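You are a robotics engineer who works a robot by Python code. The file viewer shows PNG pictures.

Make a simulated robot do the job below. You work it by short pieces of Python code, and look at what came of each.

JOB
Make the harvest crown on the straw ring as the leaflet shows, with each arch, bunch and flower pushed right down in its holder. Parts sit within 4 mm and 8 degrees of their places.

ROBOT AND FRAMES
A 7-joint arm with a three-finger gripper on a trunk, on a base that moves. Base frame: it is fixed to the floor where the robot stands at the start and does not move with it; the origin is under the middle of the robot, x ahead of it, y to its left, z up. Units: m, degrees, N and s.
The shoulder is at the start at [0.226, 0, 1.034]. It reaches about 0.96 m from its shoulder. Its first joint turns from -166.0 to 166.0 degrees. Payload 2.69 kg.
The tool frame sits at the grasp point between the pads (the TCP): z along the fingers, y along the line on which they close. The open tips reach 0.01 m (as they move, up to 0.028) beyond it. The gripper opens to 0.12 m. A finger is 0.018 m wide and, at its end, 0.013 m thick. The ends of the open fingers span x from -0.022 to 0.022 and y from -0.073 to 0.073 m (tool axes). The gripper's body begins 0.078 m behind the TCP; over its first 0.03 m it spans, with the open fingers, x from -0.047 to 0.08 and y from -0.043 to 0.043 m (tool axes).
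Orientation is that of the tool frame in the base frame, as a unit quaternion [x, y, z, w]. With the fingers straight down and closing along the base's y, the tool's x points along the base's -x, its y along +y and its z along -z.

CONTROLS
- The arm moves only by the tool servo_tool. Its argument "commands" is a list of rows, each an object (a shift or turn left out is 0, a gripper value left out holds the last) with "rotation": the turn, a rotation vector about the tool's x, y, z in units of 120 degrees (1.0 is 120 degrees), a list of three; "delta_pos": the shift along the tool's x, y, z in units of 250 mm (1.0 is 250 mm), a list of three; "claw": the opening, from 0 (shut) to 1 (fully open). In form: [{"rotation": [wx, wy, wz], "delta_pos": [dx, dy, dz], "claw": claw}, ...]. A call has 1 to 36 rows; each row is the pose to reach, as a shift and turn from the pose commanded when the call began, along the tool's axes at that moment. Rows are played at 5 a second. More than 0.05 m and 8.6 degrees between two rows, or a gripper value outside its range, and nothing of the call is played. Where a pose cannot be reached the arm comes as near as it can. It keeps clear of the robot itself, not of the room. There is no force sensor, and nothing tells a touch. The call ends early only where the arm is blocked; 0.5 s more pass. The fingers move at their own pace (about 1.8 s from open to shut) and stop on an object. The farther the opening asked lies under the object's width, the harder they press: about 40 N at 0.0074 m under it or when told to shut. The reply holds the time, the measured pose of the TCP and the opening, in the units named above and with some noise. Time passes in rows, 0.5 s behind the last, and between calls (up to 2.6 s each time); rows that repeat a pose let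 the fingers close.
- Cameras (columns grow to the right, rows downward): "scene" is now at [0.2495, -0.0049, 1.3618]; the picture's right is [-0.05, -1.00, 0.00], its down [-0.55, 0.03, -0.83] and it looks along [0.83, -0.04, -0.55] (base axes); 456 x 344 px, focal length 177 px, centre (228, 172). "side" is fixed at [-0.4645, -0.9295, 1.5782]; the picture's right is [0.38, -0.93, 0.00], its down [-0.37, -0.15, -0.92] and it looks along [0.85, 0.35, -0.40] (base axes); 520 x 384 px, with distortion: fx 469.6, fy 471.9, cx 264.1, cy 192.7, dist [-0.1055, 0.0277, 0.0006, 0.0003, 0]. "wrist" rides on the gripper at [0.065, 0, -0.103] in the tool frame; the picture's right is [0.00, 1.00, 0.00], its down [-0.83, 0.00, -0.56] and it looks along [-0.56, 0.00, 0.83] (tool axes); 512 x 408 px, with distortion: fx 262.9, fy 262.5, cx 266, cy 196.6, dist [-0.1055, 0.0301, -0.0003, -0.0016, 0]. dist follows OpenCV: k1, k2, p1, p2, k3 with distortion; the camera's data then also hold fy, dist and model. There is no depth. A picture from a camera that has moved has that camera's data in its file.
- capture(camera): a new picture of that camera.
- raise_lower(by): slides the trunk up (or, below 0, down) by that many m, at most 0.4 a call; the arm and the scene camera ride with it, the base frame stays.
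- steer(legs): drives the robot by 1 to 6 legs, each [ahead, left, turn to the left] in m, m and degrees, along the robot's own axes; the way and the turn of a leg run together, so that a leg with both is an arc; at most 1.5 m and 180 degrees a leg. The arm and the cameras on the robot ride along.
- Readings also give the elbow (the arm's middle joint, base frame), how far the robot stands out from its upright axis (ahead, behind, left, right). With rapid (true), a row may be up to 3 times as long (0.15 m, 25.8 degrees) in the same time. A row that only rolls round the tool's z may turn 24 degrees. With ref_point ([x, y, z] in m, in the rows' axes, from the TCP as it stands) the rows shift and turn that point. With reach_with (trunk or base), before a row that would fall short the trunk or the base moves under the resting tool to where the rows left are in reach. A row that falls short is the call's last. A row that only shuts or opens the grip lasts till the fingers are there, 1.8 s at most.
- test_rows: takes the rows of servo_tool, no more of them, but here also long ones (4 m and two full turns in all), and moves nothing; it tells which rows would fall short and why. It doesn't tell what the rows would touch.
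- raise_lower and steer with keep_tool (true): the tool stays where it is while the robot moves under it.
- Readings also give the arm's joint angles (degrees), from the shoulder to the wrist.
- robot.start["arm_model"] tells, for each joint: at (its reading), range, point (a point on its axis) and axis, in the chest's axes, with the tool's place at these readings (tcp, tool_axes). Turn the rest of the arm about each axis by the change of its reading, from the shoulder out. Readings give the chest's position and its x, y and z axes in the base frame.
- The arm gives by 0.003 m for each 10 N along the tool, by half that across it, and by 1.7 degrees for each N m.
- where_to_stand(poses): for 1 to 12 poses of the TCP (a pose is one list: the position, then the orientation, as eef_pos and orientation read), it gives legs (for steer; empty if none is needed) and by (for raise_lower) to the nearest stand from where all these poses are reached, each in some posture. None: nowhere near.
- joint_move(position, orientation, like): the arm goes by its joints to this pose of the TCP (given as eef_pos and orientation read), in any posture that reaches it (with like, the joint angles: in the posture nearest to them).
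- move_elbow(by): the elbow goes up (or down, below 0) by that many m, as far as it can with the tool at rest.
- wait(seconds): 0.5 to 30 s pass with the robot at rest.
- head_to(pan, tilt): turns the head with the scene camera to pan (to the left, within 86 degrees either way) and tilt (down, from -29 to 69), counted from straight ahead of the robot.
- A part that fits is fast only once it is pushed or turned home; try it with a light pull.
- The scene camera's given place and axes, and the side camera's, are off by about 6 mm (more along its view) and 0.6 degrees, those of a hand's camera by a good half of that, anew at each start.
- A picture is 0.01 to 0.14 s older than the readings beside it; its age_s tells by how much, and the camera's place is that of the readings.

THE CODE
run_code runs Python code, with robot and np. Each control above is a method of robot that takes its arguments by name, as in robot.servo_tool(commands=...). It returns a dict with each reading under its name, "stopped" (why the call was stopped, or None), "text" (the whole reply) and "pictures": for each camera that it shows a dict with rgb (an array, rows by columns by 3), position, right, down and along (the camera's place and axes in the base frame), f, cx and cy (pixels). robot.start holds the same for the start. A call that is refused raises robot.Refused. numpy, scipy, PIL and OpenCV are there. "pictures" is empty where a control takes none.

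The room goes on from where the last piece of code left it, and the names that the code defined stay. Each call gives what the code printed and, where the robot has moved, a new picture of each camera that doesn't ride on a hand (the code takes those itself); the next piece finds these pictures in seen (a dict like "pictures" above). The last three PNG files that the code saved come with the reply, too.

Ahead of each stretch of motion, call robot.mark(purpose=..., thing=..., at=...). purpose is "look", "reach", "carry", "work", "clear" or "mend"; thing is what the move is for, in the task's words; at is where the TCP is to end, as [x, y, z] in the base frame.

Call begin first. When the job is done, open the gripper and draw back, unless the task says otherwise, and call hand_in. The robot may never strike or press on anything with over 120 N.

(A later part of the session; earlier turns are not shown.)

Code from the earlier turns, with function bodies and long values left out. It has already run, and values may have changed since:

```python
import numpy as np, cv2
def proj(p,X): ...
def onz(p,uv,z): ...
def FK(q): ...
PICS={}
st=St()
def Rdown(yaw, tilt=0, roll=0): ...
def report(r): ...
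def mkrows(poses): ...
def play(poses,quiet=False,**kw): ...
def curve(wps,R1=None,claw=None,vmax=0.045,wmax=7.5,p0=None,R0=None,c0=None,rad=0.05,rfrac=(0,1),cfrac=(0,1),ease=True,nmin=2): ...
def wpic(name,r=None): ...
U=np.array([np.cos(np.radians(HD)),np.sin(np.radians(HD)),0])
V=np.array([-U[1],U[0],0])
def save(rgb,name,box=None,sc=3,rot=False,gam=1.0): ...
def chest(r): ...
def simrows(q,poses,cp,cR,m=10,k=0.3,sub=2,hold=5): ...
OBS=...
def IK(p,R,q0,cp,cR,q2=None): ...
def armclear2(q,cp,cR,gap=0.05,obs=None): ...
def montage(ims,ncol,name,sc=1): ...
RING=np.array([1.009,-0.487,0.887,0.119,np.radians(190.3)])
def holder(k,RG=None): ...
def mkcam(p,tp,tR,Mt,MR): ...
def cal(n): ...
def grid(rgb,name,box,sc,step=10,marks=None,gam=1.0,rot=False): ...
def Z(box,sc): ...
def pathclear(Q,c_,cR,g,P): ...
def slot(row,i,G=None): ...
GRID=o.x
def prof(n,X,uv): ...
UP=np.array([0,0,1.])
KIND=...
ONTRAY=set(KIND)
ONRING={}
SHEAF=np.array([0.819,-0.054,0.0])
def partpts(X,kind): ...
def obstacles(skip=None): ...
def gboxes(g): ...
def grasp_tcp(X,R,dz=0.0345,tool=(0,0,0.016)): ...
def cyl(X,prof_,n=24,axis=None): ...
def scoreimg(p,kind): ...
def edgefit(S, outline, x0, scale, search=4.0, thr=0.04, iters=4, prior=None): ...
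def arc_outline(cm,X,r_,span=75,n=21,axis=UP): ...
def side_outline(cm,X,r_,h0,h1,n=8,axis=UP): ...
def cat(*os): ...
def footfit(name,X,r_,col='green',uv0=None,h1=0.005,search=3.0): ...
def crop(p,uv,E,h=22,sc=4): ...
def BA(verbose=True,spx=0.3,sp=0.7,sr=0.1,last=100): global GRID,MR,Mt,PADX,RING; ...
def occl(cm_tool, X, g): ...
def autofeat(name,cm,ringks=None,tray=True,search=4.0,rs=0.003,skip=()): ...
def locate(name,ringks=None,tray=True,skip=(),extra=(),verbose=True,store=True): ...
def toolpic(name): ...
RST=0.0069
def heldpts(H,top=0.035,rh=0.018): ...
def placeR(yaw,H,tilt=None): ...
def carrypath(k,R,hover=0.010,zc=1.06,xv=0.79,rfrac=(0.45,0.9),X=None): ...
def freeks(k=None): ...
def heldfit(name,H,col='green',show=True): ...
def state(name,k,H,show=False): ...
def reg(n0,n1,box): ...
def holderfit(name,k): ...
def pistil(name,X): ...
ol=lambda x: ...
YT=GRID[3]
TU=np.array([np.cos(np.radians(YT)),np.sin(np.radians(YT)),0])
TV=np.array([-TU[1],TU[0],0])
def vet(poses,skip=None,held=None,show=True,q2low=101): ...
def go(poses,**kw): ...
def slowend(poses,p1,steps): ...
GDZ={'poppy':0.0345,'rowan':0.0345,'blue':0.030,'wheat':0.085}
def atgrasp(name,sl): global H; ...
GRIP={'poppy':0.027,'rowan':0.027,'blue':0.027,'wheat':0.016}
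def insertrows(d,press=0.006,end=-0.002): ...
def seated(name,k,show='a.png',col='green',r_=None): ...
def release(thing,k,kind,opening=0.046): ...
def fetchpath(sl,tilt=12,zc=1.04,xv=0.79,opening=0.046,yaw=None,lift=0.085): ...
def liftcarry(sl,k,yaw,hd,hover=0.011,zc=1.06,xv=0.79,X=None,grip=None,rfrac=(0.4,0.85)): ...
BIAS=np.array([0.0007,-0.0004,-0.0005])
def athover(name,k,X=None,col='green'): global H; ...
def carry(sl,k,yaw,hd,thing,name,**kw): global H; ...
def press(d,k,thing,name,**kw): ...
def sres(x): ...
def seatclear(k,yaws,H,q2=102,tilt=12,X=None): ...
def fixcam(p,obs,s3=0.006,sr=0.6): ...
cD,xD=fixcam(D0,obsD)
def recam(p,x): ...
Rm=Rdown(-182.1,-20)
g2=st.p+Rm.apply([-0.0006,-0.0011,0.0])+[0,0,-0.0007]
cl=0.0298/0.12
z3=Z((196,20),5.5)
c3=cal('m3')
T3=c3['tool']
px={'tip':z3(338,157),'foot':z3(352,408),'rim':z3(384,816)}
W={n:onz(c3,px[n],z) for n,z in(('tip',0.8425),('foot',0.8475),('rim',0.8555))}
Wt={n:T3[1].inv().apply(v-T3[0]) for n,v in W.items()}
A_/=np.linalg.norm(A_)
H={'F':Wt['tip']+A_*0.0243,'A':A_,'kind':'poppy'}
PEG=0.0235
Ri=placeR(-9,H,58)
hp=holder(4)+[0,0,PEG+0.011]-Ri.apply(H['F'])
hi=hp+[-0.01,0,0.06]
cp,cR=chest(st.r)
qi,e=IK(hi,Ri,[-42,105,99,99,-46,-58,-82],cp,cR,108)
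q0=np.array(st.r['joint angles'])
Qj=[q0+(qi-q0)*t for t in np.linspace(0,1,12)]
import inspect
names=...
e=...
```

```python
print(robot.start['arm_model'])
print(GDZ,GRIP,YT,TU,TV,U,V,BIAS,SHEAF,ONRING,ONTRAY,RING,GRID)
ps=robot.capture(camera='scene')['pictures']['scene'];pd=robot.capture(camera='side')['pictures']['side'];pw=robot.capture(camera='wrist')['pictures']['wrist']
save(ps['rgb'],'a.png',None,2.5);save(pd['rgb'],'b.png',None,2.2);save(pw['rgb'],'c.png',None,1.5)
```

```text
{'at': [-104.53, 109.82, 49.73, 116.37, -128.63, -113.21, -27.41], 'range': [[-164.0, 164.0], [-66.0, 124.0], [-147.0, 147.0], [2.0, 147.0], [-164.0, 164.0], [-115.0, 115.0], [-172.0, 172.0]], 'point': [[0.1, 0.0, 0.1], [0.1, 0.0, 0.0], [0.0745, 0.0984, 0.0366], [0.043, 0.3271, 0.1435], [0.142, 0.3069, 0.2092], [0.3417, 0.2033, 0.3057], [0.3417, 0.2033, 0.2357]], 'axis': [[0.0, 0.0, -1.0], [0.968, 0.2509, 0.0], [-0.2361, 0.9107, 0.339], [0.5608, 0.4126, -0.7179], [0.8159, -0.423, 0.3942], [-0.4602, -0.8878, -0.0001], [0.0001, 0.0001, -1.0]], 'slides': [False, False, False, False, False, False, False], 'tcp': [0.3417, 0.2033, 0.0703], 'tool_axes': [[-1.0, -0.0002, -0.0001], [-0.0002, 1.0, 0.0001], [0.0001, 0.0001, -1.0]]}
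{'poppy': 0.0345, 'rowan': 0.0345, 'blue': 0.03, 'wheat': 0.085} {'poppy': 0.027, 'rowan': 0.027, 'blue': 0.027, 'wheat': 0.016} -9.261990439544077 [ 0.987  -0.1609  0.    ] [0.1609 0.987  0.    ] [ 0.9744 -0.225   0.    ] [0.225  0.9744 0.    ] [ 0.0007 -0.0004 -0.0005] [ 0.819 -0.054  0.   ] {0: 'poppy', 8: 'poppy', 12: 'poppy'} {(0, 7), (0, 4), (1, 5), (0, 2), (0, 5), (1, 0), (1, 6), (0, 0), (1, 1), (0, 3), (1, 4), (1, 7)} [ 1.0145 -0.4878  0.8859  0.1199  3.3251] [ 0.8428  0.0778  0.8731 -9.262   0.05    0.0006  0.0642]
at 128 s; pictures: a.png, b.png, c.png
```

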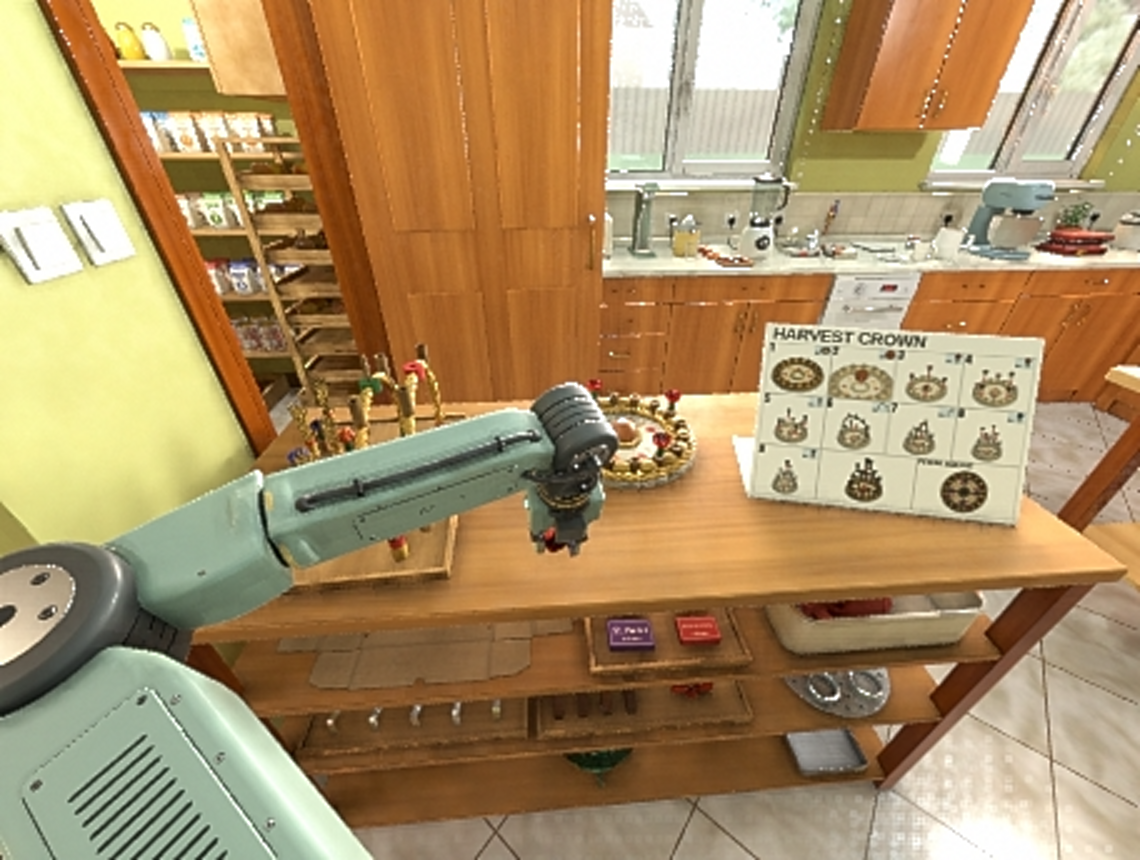

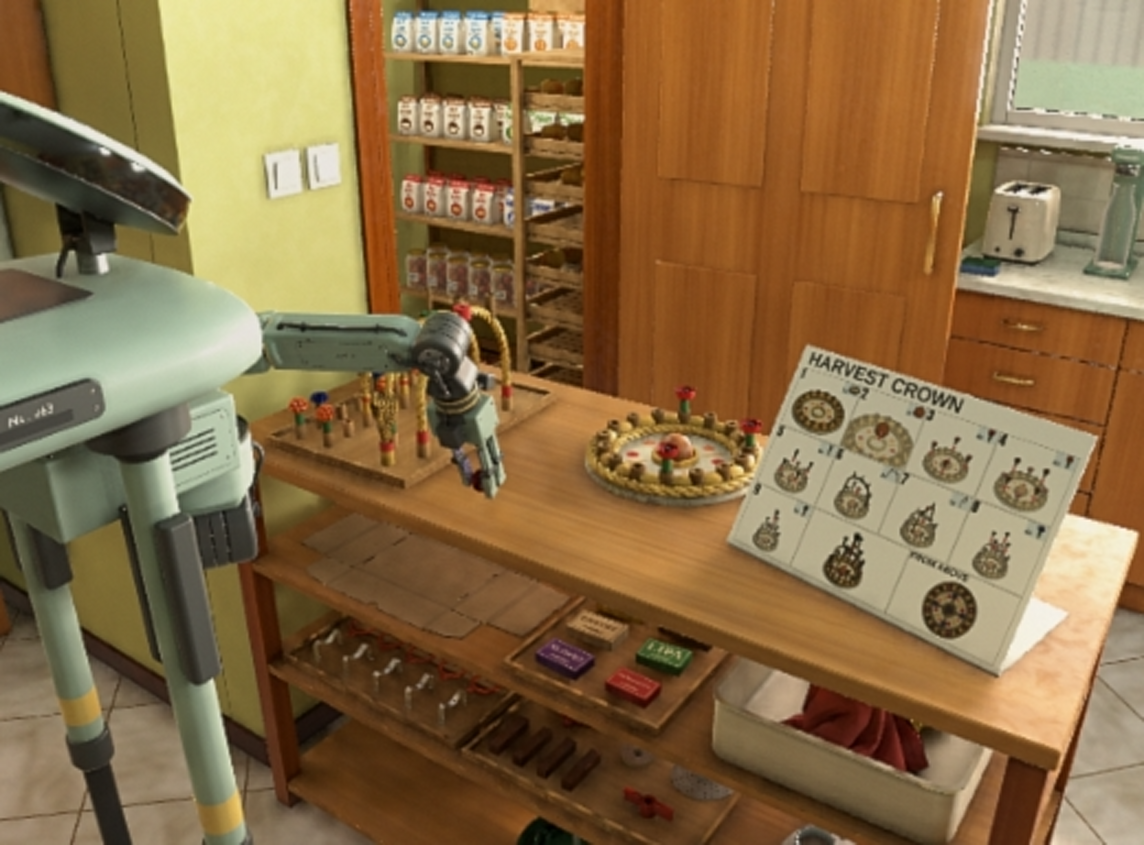

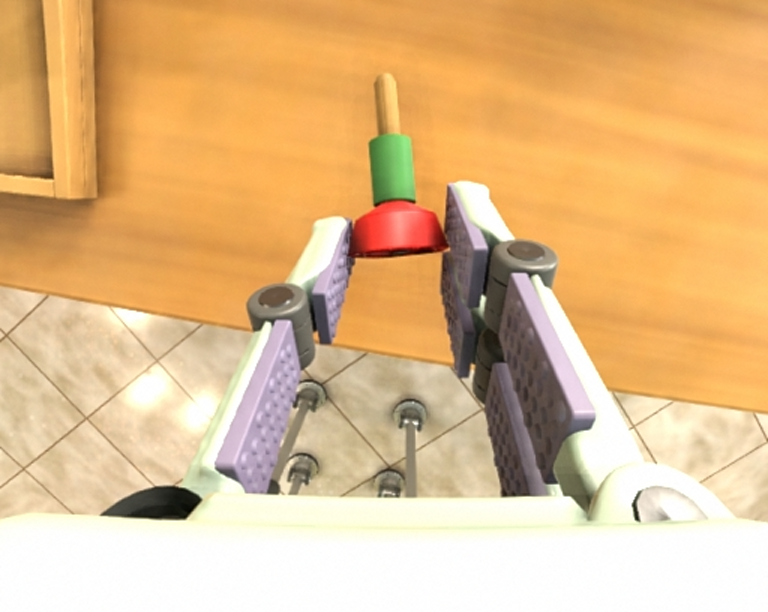

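```python
robot.mark(purpose='mend',thing='fourth poppy: carry to its holder',at=[float(x) for x in hp-[0,0,0.034]])
r=robot.joint_move(position=[float(x) for x in hi],orientation=[float(x) for x in Ri.as_quat()],like=[float(x) for x in qi])
st.r=r;st.p=np.array(hi);st.R=Ri;report(r);print(r['text'][:600])
p=wpic('m4a');save(p['rgb'],'a.png',None,2,rot=True)
```

```text
t 132.4 stop None eef [0.9655, -0.3691, 1.0326] err mm [ 0.3 -1.2  1.9] rot [-0.14 -0.25  0.02] gap 0.0337 
   q [-42.8, 104.2, 85.0, 97.9, -50.2, -69.2, -67.8] elbow [0.6097, -0.0204, 1.1268] chest [0.191, -0.1364, 1.036]
time_s: 132.4
eef_pos: [0.9655, -0.3691, 1.0326]
orientation: [0.086, 0.869, -0.006, 0.487]
finger_gap: 0.0337
joint angles: [-42.8, 104.2, 85.0, 97.9, -50.2, -69.2, -67.8]
elbow: [0.6097, -0.0204, 1.1268]
trunk travel left (down, up): [-0.613, 0.0]
robot x, y, heading: [0.0698, -0.1059, -13.4]
stands out: [0.967, 0.306, 0.306, 0.306]
chest position: [0.191, -0.1364, 1.036]
chest axes: [[0.9718, -0.2357, 0.0], [0.2357, 0.9718, 0.0], [0.0, 0.0, 1.0]]
head pan, tilt: [-3.0, 33.6]
at 132 s; pictures: scene, side, a.png
```

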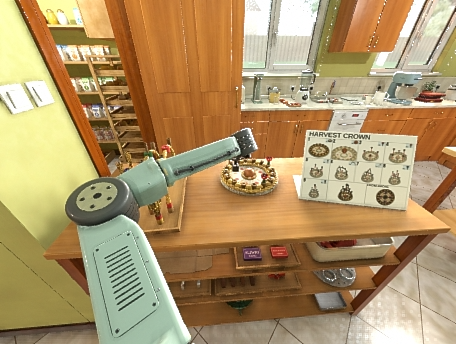

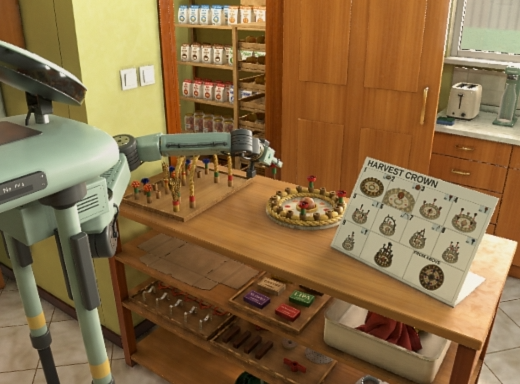

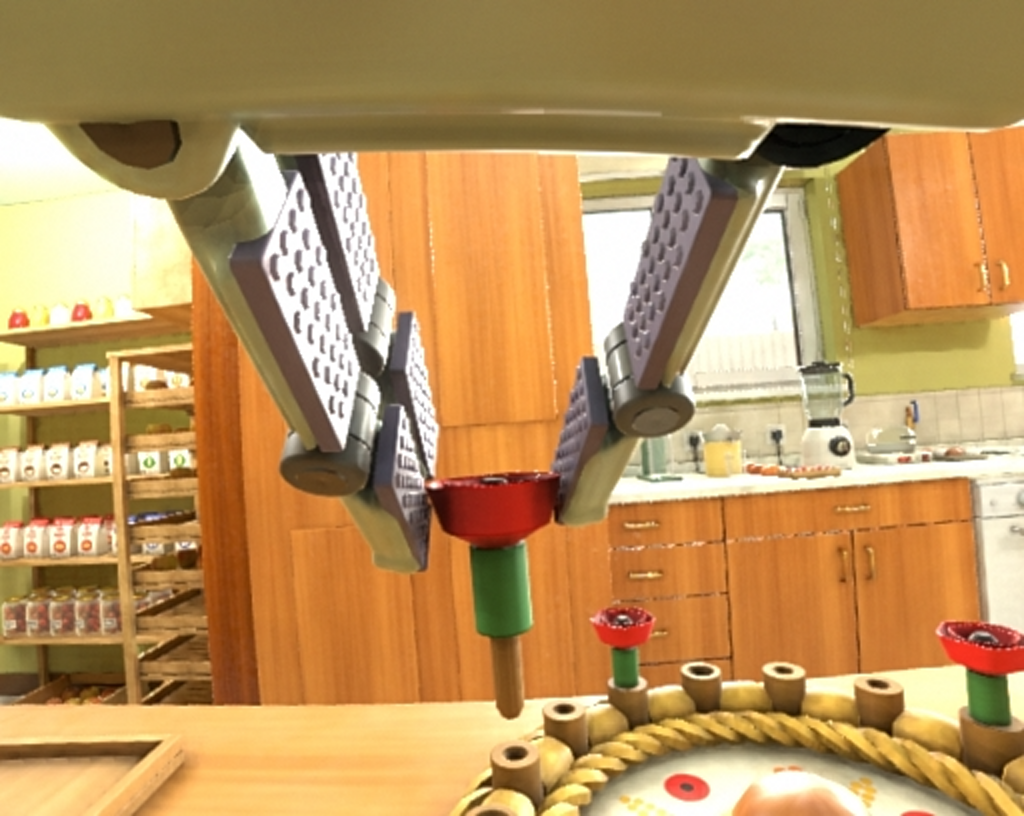

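```python
cu=toolpic('m4a');Ft,At=H['F'],H['A']
mk=[proj(cu,cyl(Ft,[(RST,0),(RST,0.022),(0.0035,-PEG),(0.0175,0.039)],axis=At))]
grid(PICS['m4a']['rgb'],'a.png',(196,30,326,190),7,marks=mk,rot=True)
cm=locate('m4a',freeks(),tray=False)
T=cm['tool'];Fw=T[0]+T[1].apply(Ft);Aw=T[1].apply(At);print(Fw,Aw,holder(4))
pd=seen['side'];cD2=dict(cD);cD2['rgb']=pd['rgb']
uv=proj(cD,Fw);print(uv)
grid(pd['rgb'],'b.png',(255,135,305,195),18,marks=[proj(cD,[Fw,Fw-PEG*Aw,Fw+0.022*Aw,Fw+0.039*Aw,holder(4)])])
```

```text
m4a feats [(6, 0.1), (7, 0.1), (9, 0.1), (10, 0.1), (11, 0.0)] 
   true-cmd mm [-1.  -0.8  0.9] deg [-0.06 -0.25 -0.05] true-read [-0.3  0.5 -0.7]
[ 0.9818 -0.3707  0.9814] [-0.0044  0.001   1.    ] [ 0.9926 -0.3699  0.8859]
[273.4006 172.6905]
at 132 s; pictures: a.png, b.png
```

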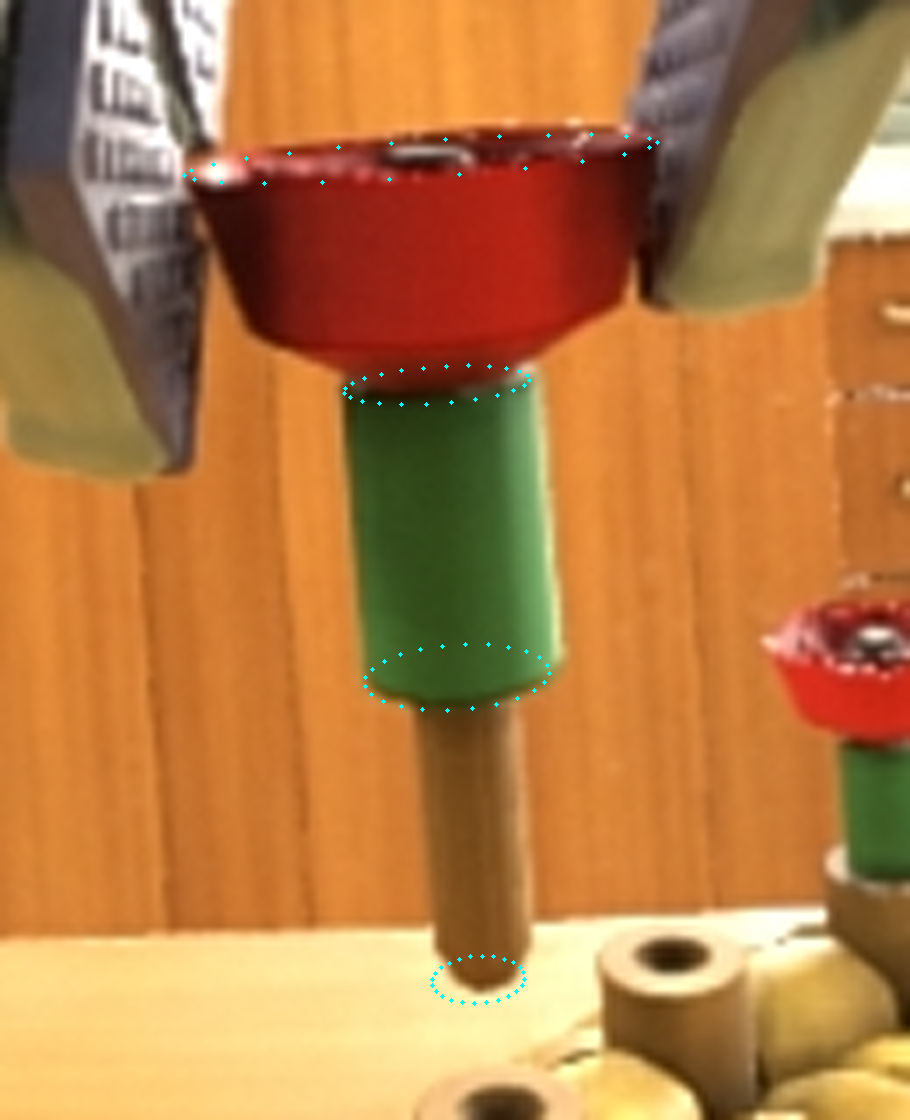

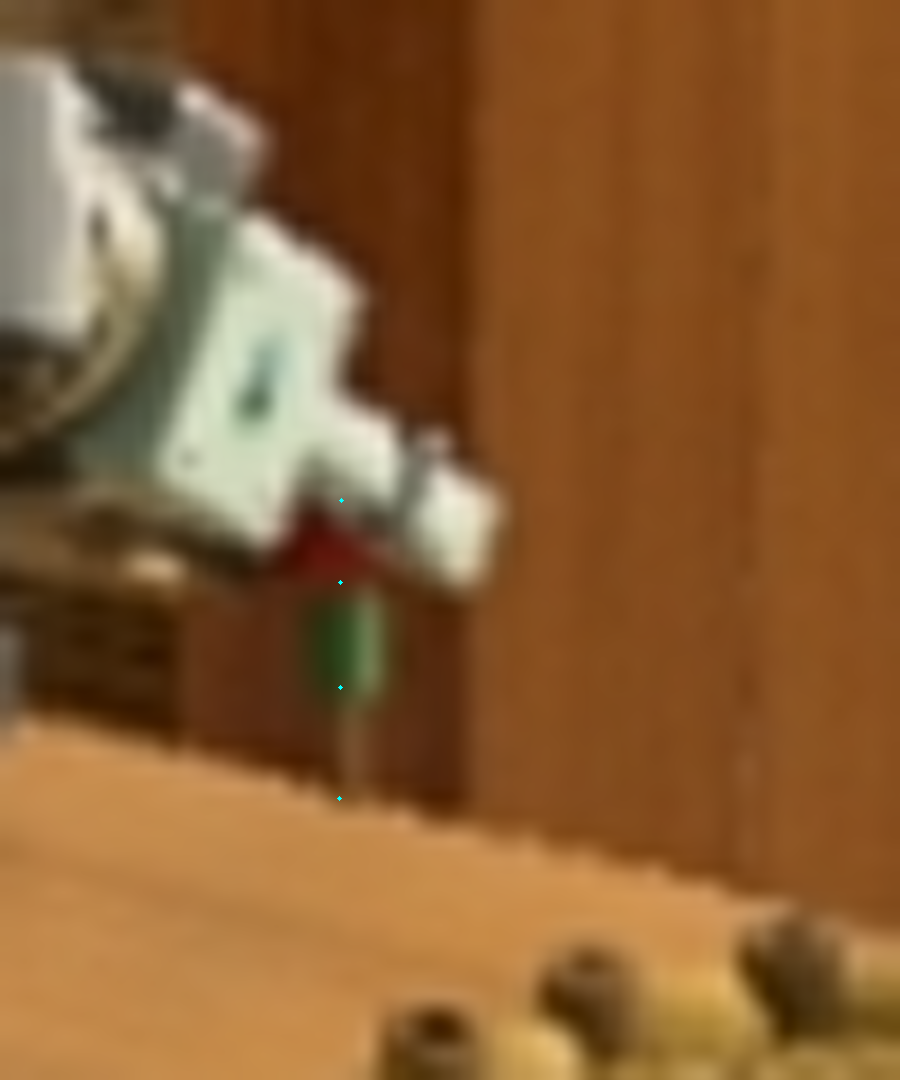

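```python
x,E1,med=heldfit('m4a',H);print(x*1000,len(E1),med)
At=H['A'];e1=np.cross([0,1,0],At);e1/=np.linalg.norm(e1);e2=np.cross(At,e1);print(e1,e2)
H['F']=H['F']+x[1]*e2
hp=holder(4)+[0,0,PEG+0.007]-st.R.apply(H['F'])-np.array([-0.0003,-0.0006,0])
ps=curve([hp+[0,0,0.02],hp+[0,0,0.008]],vmax=0.025)+[(hp,st.R,st.claw)]
vet(ps,None,None)
r=go(ps)
p=wpic('m4b');cm=locate('m4b',freeks(4),tray=False);T=cm['tool']
tip=T[0]+T[1].apply(H['F']-PEG*H['A']);print('tip-holder',((tip-holder(4))*1000).round(1))
grid(p['rgb'],'a.png',(196,10,326,170),7,marks=[(proj(cm,cyl(holder(4),[(0.0109,0),(0.0055,0)])),(255,0,255)),(proj(cm,cyl(tip,[(0.0025,0)],12)),(255,255,255))],rot=True)
```

```text
[ 1.4997 -0.5016] 29 0.3450724040644412
[-0.5309  0.      0.8474] [0.0636 0.9972 0.0398]
rows 4 {'arm': (0.127, 'wrist', 3), 'grip': (0.107, 'body', 3), 'low': (0.145, 'wrist', 1)} q end [-42.  99.  90.  98. -44. -67. -71.] q4 98..98 q6min -68 q7 -71..-68
t 133.6 stop None eef [0.9752, -0.3685, 0.965] err mm [-0.4 -1.7 -1.7] rot [ 0.05  0.09 -0.01] gap 0.0337 
   q [-42.3, 99.4, 90.4, 98.0, -43.7, -66.3, -71.2] elbow [0.6168, -0.022, 1.0955] chest [0.1921, -0.1363, 1.0386]
m4b feats [(5, 0.2), (7, 0.1), (9, 0.1), (10, 0.1), (11, 0.1)] 
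   true-cmd mm [-0.5 -0.2 -0.7] deg [ 0.04  0.12 -0.07] true-read [-0.   1.   0.1]
tip-holder [-0.4  0.4  6.2]
at 134 s; pictures: scene, side, a.png
```

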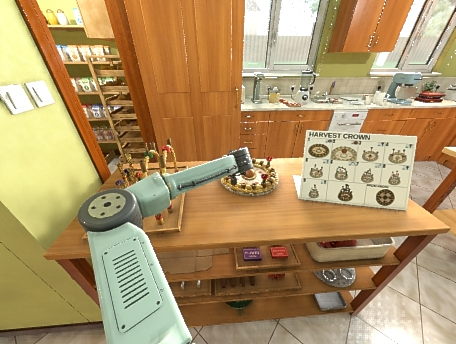

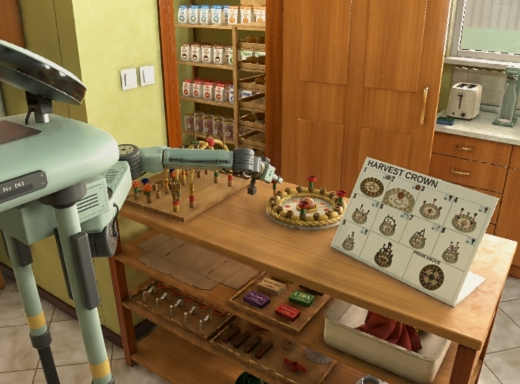

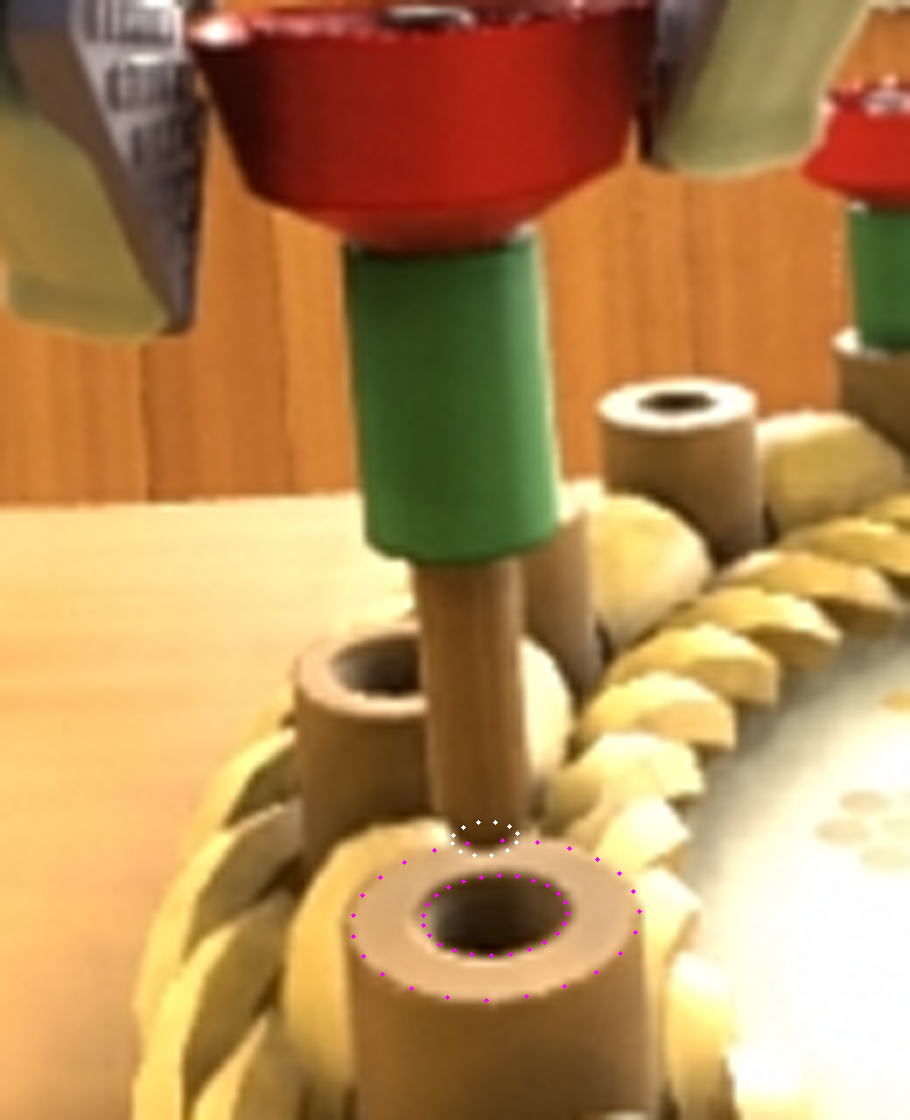

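```python
d=tip-holder(4)+np.array([0.0005,0,0]);H['F1']=H['F']
rows,seat=insertrows(d,press=0.004)
robot.mark(purpose='work',thing='fourth poppy: press home',at=[float(x) for x in seat])
r=play(rows)
p=wpic('m4c');cm=locate('m4c',freeks(4),tray=False);T=cm['tool']
print('foot by hand',((T[0]+T[1].apply(H['F'])-holder(4))*1000).round(1))
grid(p['rgb'],'a.png',(196,10,326,170),7,marks=[(proj(cm,cyl(holder(4),[(0.0109,0),(0.0072,0)])),(255,0,255))],rot=True)
```

```text
t 135.6 stop None eef [0.9757, -0.369, 0.9355] err mm [ 0.3 -1.7  0.5] rot [-0.02 -0.15 -0.18] gap 0.0337 
   q [-42.0, 97.4, 92.8, 98.5, -40.3, -65.5, -73.5] elbow [0.6201, -0.0194, 1.0785] chest [0.1922, -0.1367, 1.0351]
m4c feats [(2, 0.3), (3, 0.3), (7, 0.0), (10, 0.2), (11, 0.3)] 
   true-cmd mm [-1.7 -0.6  1. ] deg [ 0.11 -0.08 -0.08] true-read [-1.7  1.1  0.3]
foot by hand [-1.5 -0.4 -0.2]
at 136 s; pictures: scene, side, a.png
```

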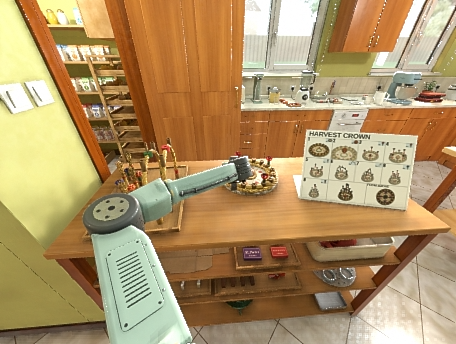

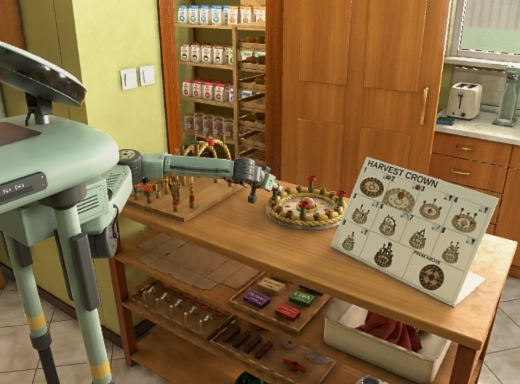

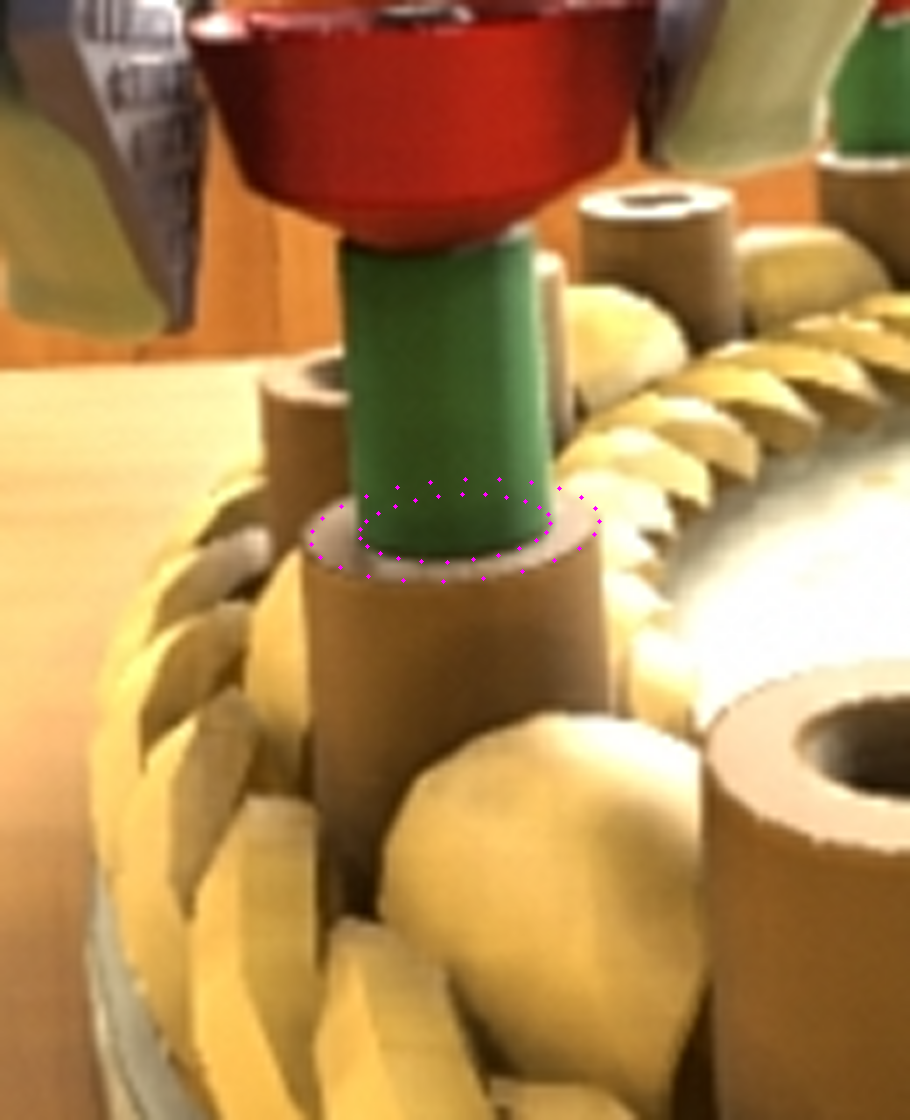

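```python
ONRING[4]='poppy'
R12=Rdown(YT,12);pv=np.array([0.81,-0.24,1.045])
ps=[(st.p,st.R,0.048/0.12)]+curve([st.p+[-0.005,0,0.09],pv],R12,c0=0.4,rfrac=(0.25,1),rad=0.05)
ONRING.pop(4);vet(ps,None);ONRING[4]='poppy'
cp,cR=chest(st.r);Q=simrows(st.r['joint angles'],ps,cp,cR,m=8,k=1)
for f in (0,0.5,1):
    q,e=IK(pv,R12,Q[-1],cp+0.2*f*cR[:,0],cR,108);print(q.round(0),round(e,3),armclear2(q,cp+0.2*f*cR[:,0],cR,0.048,{'a':obstacles()}))
print(robot.test_rows(commands=mkrows(ps))['text'])
```

```text
rows 11 {'arm': (0.109, 'wrist', 0), 'grip': (0.094, 'skn', 0), 'low': (0.138, 'wrist', 2)} q end [ -57.  109.   71.   96. -102.  -98.  -48.] q4 96..99 q6min -98 q7 -74..-48
[ -56.  108.   70.   96. -102.  -99.  -48.] 0.0 ({'upper': 0.289, 'elbow': 0.236, 'fore': 0.218, 'wrist': 0.153, 'body': 0.122, 'cam': 0.183, 'fing': 0.104}, array([0.5608, 0.0449, 1.1579]))
[ -69.  108.   63.  115. -108.  -99.  -57.] 0.0 ({'upper': 0.261, 'elbow': 0.216, 'fore': 0.208, 'wrist': 0.153, 'body': 0.122, 'cam': 0.183, 'fing': 0.104}, array([0.6061, 0.0742, 1.1619]))
[ -81.  108.   53.  130. -118.  -99.  -63.] 0.0 ({'upper': 0.222, 'elbow': 0.207, 'fore': 0.202, 'wrist': 0.153, 'body': 0.122, 'cam': 0.183, 'fing': 0.104}, array([0.6404, 0.0909, 1.1667]))
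every row is in reach
at 136 s; pictures: scene, side
```

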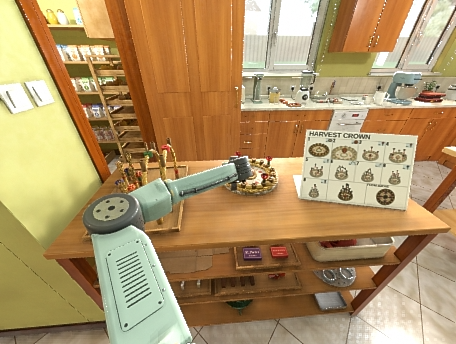

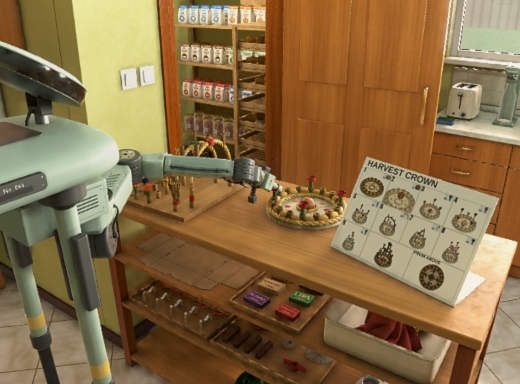

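```python
cp0,cR0=chest(st.r);cp0[2]=1.035
def Hnom(kind,tilt=12,dz=None,tz=0.016):
    R=Rdown(0,tilt);A=R.inv().apply(UP);return {'F':np.array([0,0,tz])-A*(dz or GDZ[kind]),'A':A,'kind':kind}
Par=np.vstack([OBS[n] for n in('red','green')])
for fw,lf in[(0.17,0),(0.2,0),(0.23,0),(0.2,-0.05),(0.23,-0.05)]:
    cp=cp0+fw*cR0[:,0]+lf*cR0[:,1];out=[]
    for k,kind,tl in[(2,'rowan',12),(6,'rowan',12),(10,'rowan',12),(3,'wheat',12),(7,'wheat',12),(7,'wheat',25),(11,'wheat',25)]:
        Hh=Hnom(kind,tl);R=placeR(-10,Hh,tl);pp=holder(k)-R.apply(Hh['F'])
        q,e=IK(pp,R,[-30,102,85,80,-95,-95,-50],cp,cR0,102);d,el=armclear2(q,cp,cR0,0.046,{'a':Par});out.append((k,round(e,2),int(q[3]),min(d['upper'],d['elbow'],d['fore'])))
    print(fw,lf,out)
    out=[]
    for sl,tl in[((1,7),12),((1,7),25),((1,5),12)]:
        for lift in(0,0.06):
            R=Rdown(YT,tl);pp=grasp_tcp(slot(*sl),R,0.085)+[0,0,lift];q,e=IK(pp,R,[-60,102,85,60,-95,-95,-10],cp,cR0,100);d,el=armclear2(q,cp,cR0,0.046,{'a':Par});out.append((sl,tl,round(e,2),int(q[3]),min(d['upper'],d['elbow'],d['fore'])))
    print('    ',out)
```

```text
0.17 0 [(2, np.float64(0.0), 108, 0.059), (6, np.float64(0.0), 73, 0.034), (10, np.float64(0.0), 32, 0.165), (3, np.float64(0.0), 101, 0.065), (7, np.float64(0.0), 55, 0.057), (7, np.float64(0.0), 75, 0.042), (11, np.float64(0.0), 59, 0.124)]
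     [((1, 7), 12, np.float64(1.88), 11, 0.04), ((1, 7), 12, np.float64(2.48), 11, 0.054), ((1, 7), 25, np.float64(0.0), 11, 0.05), ((1, 7), 25, np.float64(0.58), 11, 0.055), ((1, 5), 12, np.float64(0.0), 45, 0.116), ((1, 5), 12, np.float64(0.0), 34, 0.115)]
0.2 0 [(2, np.float64(0.0), 114, 0.043), (6, np.float64(0.0), 82, 0.019), (10, np.float64(0.0), 49, 0.112), (3, np.float64(0.0), 107, 0.053), (7, np.float64(0.0), 66, 0.031), (7, np.float64(0.0), 83, 0.022), (11, np.float64(0.0), 69, 0.093)]
     [((1, 7), 12, np.float64(0.96), 11, 0.033), ((1, 7), 12, np.float64(1.59), 11, 0.047), ((1, 7), 25, np.float64(0.0), 39, 0.089), ((1, 7), 25, np.float64(0.0), 27, 0.075), ((1, 5), 12, np.float64(0.0), 55, 0.124), ((1, 5), 12, np.float64(0.0), 47, 0.131)]
0.23 0 [(2, np.float64(0.0), 119, 0.028), (6, np.float64(0.0), 89, 0.01), (10, np.float64(0.0), 61, 0.077), (3, np.float64(0.0), 113, 0.04), (7, np.float64(0.0), 75, 0.001), (7, np.float64(0.0), 90, 0.0), (11, np.float64(0.0), 77, 0.067)]
     [((1, 7), 12, np.float64(0.07), 11, 0.015), ((1, 7), 12, np.float64(0.71), 11, 0.04), ((1, 7), 25, np.float64(0.0), 51, 0.102), ((1, 7), 25, np.float64(0.0), 43, 0.096), ((1, 5), 12, np.float64(0.0), 63, 0.13), ((1, 5), 12, np.float64(0.0), 56, 0.14)]
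0.2 -0.05 [(2, np.float64(0.0), 115, 0.068), (6, np.float64(0.0), 82, 0.036), (10, np.float64(0.0), 55, 0.124), (3, np.float64(0.0), 108, 0.074), (7, np.float64(0.0), 67, 0.05), (7, np.float64(0.0), 84, 0.043), (11, np.float64(0.0), 74, 0.107)]
     [((1, 7), 12, np.float64(2.18), 11, 0.033), ((1, 7), 12, np.float64(2.78), 11, 0.05), ((1, 7), 25, np.float64(0.4), 11, 0.039), ((1, 7), 25, np.float64(0.98), 11, 0.05), ((1, 5), 12, np.float64(0.0), 38, 0.096), ((1, 5), 12, np.float64(0.0), 21, 0.08)]
0.23 -0.05 [(2, np.float64(0.0), 121, 0.054), (6, np.float64(0.0), 90, 0.023), (10, np.float64(0.0), 66, 0.092), (3, np.float64(0.0), 114, 0.064), (7, np.float64(0.0), 76, 0.026), (7, np.float64(0.0), 91, 0.025), (11, np.float64(0.0), 82, 0.082)]
     [((1, 7), 12, np.float64(1.32), 11, 0.027), ((1, 7), 12, np.float64(1.94), 11, 0.037), ((1, 7), 25, np.float64(0.0), 30, 0.062), ((1, 7), 25, np.float64(0.17), 11, 0.044), ((1, 5), 12, np.float64(0.0), 49, 0.106), ((1, 5), 12, np.float64(0.0), 39, 0.107)]
at 136 s; pictures: none, as the robot has not moved
```

```python
robot.mark(purpose='clear',thing='fourth poppy',at=[float(x) for x in pv])
r=go(ps)
robot.mark(purpose='reach',thing='first rowan sprig',at=[float(x) for x in grasp_tcp(slot(0,0),R12)])
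r=robot.steer(legs=[[0.196,0,0]],keep_tool=True);st.r=r;report(r);print(r['robot x, y, heading'])
p=wpic('rw0');save(p['rgb'],'a.png',None,2,rot=True)
```

```text
t 138.7 stop None eef [0.809, -0.2417, 1.0474] err mm [-1.  -1.7  2.4] rot [-0.24 -0.42  0.24] gap 0.0484 
   q [-56.4, 108.1, 69.9, 96.1, -101.5, -98.8, -48.6] elbow [0.5586, 0.0432, 1.1595] chest [0.1908, -0.1366, 1.0353]
t 143.3 stop None eef [0.8126, -0.2385, 1.0462] err mm [2.6 1.5 1.2] rot [-0.08  0.15  0.26] gap 0.0484 
   q [-78.2, 105.7, 52.4, 129.3, -116.2, -101.3, -63.9] elbow [0.654, 0.0896, 1.155] chest [0.3833, -0.1828, 1.0353]
[0.2587, -0.1552, -13.3]
at 143 s; pictures: scene, side, a.png
```

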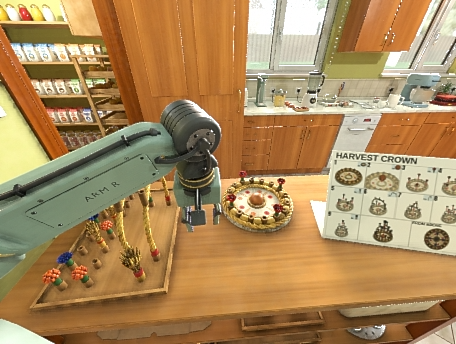

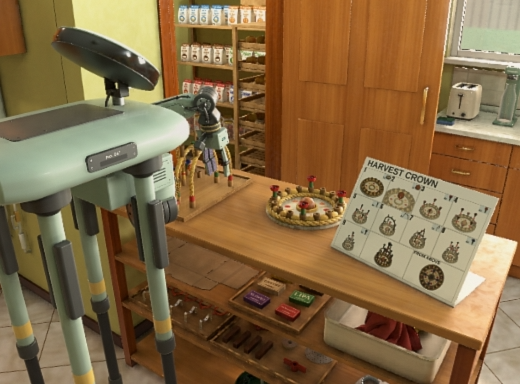

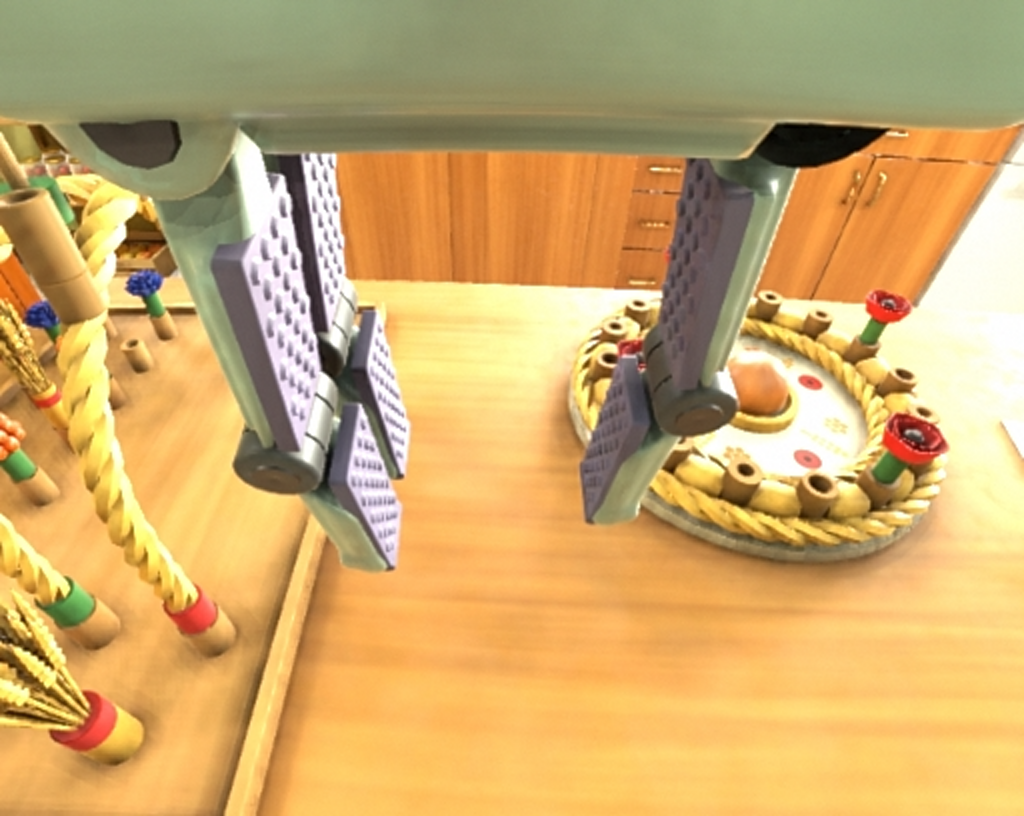

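```python
cm=locate('rw0',freeks(),tray=True)
print(cm['tool'][0],st.p)
for s_ in [s for s in ONTRAY if KIND[s]=='rowan']: print(s_,slot(*s_))
# earlier pictures of rowan heads
print(list(PICS.keys()))
```

```text
rw0 feats [('gN', 0.5), ('rN', 1.3), (1, 0.2), (2, 0.3), (11, 0.2), (13, 0.3), (14, 0.1), (15, 1.5)] 
   true-cmd mm [2.6 1.  1. ] deg [-0.2   0.08  0.31] true-read [-0.  -0.2  0.6]
[ 0.8126 -0.239   1.046 ] [ 0.81  -0.24   1.045]
(0, 5) [1.0896 0.0376 0.8731]
(1, 0) [0.8538 0.1411 0.8731]
(0, 0) [0.8428 0.0778 0.8731]
(0, 3) [0.9909 0.0537 0.8731]
['leaf1', 'ring1', 'ring1b', 'ring2', 'ball1', 'pass1', 'ball2', 'ball3', 'ball4', 'carry1', 'ring3', 'ring4', 'ring5', 'p1pre', 'p1at', 'p1cl', 'p1up', 'p1hov', 'p1in', 'p1pr', 'p1pu', 'p1pu2', 'p1h2', 'p1pr2', 'p1n', 'p1q1', 'p1pr3', 'p1n3', 'p1q3', 'p1pr4', 'p1s0', 'p1s1', 'p1s2', 'p1s3', 'p1s4', 'p1s5', 'p1s6', 'p1s7', 'p1s8', 'p1s9', 'p1t20', 'p1pr5', 'p1rel', 'p2at', 'p2hov', 'p2pr', 'p2pu', 'p2pu2', 'p2pr2', 'p3at', 'p3hov', 'p3pr', 'p4at', 'p4hov', 'm0', 'm1', 'm2', 'm3', 'm4', 'm4a', 'm4b', 'm4c', 'rw0']
at 143 s; pictures: none, as the robot has not moved
```

```python
st.p=cm['tool'][0]-BIAS*0
st.p=np.array([0.812,-0.239,1.0455])
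TZ=0.013
def grasp_tcp(X,R,dz=0.0345,tool=None): return np.array(X)+[0,0,dz]-R.apply((0,0,TZ) if tool is None else tool)
sl=(0,0);g1=grasp_tcp(slot(*sl),R12,GDZ['rowan'])
a1=curve([[0.80,-0.03,1.045],[g1[0],g1[1],1.04],g1+[0,0,0.06]],R12,claw=0.048/0.12,rad=[0.1,0.04],vmax=0.048)
a1=slowend(a1,g1,(0.04,0.022,0.008,0.0))
b_=vet(a1,sl)
if min(v[0] for v in b_.values())>0.008:
    robot.mark(purpose='reach',thing='first rowan sprig',at=[float(x) for x in g1])
    r=go(a1);hd=atgrasp('r1at',sl)
```

```text
rows 13 {'arm': (0.087, 'wrist', 12), 'grip': (0.01, 'dmid', 12), 'low': (0.138, 'wrist', 0)} q end [-111.   84.   68.  116.  -93. -100.   -8.] q4 109..130 q6min -108 q7 -60..-8
t 147.0 stop None eef [0.8382, 0.0782, 0.9182] err mm [-2.  -0.  -2.1] rot [-0.08  0.15  0.26] gap 0.0484 
   q [-114.2, 91.5, 73.1, 116.0, -97.5, -92.6, -7.5] elbow [0.4476, 0.1535, 1.0545] chest [0.385, -0.1829, 1.0338]
r1at feats [((0, 0), 0.5), ((0, 3), 0.7), ('rN', 0.1)] 
   true-cmd mm [-1.6  0.8 -1.5] deg [-0.09  0.16  0.32] true-read [-0.1  0.5  0.1]
foot vs slot [-0.6  0.4  0. ] 29 0.14
head in tool [-1.4 -0.2 11.7]
at 147 s; pictures: scene, side, a.png
```

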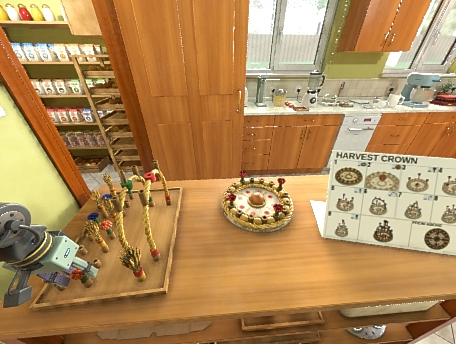

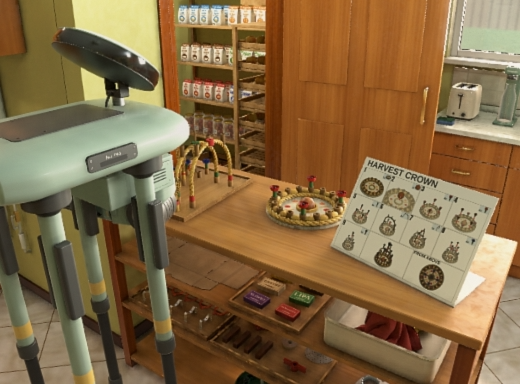

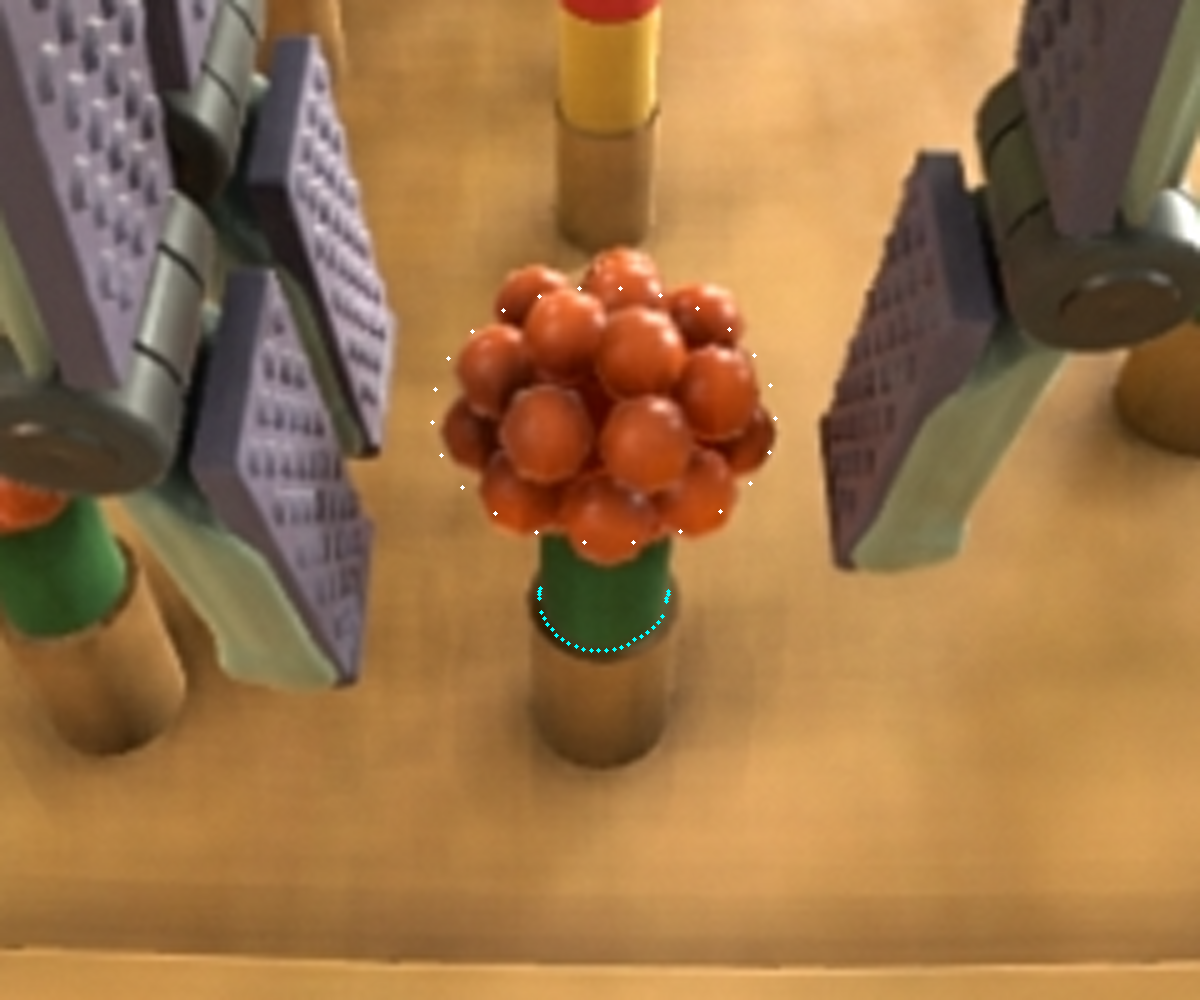

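```python
robot.mark(purpose='carry',thing='first rowan sprig',at=[float(x) for x in holder(2)+[0,0,0.047]])
r=play([(st.p,st.R,0.0275/0.12)])
p=wpic('r1cl');cu=toolpic('r1cl');x,E1,med=heldfit('r1cl',H);print(x*1000,len(E1),med)
grid(p['rgb'],'a.png',(146,60,386,260),5,marks=[E1],rot=True)
```

```text
t 148.2 stop None eef [0.8383, 0.0782, 0.918] err mm [-1.9 -0.  -2.3] rot [-0.08  0.15  0.26] gap 0.0325 
   q [-114.2, 91.5, 73.1, 116.0, -97.5, -92.6, -7.5] elbow [0.4474, 0.151, 1.053] chest [0.385, -0.1829, 1.0338]
[0.2814 0.3448] 29 0.22012038385236432
at 148 s; pictures: scene, side, a.png
```

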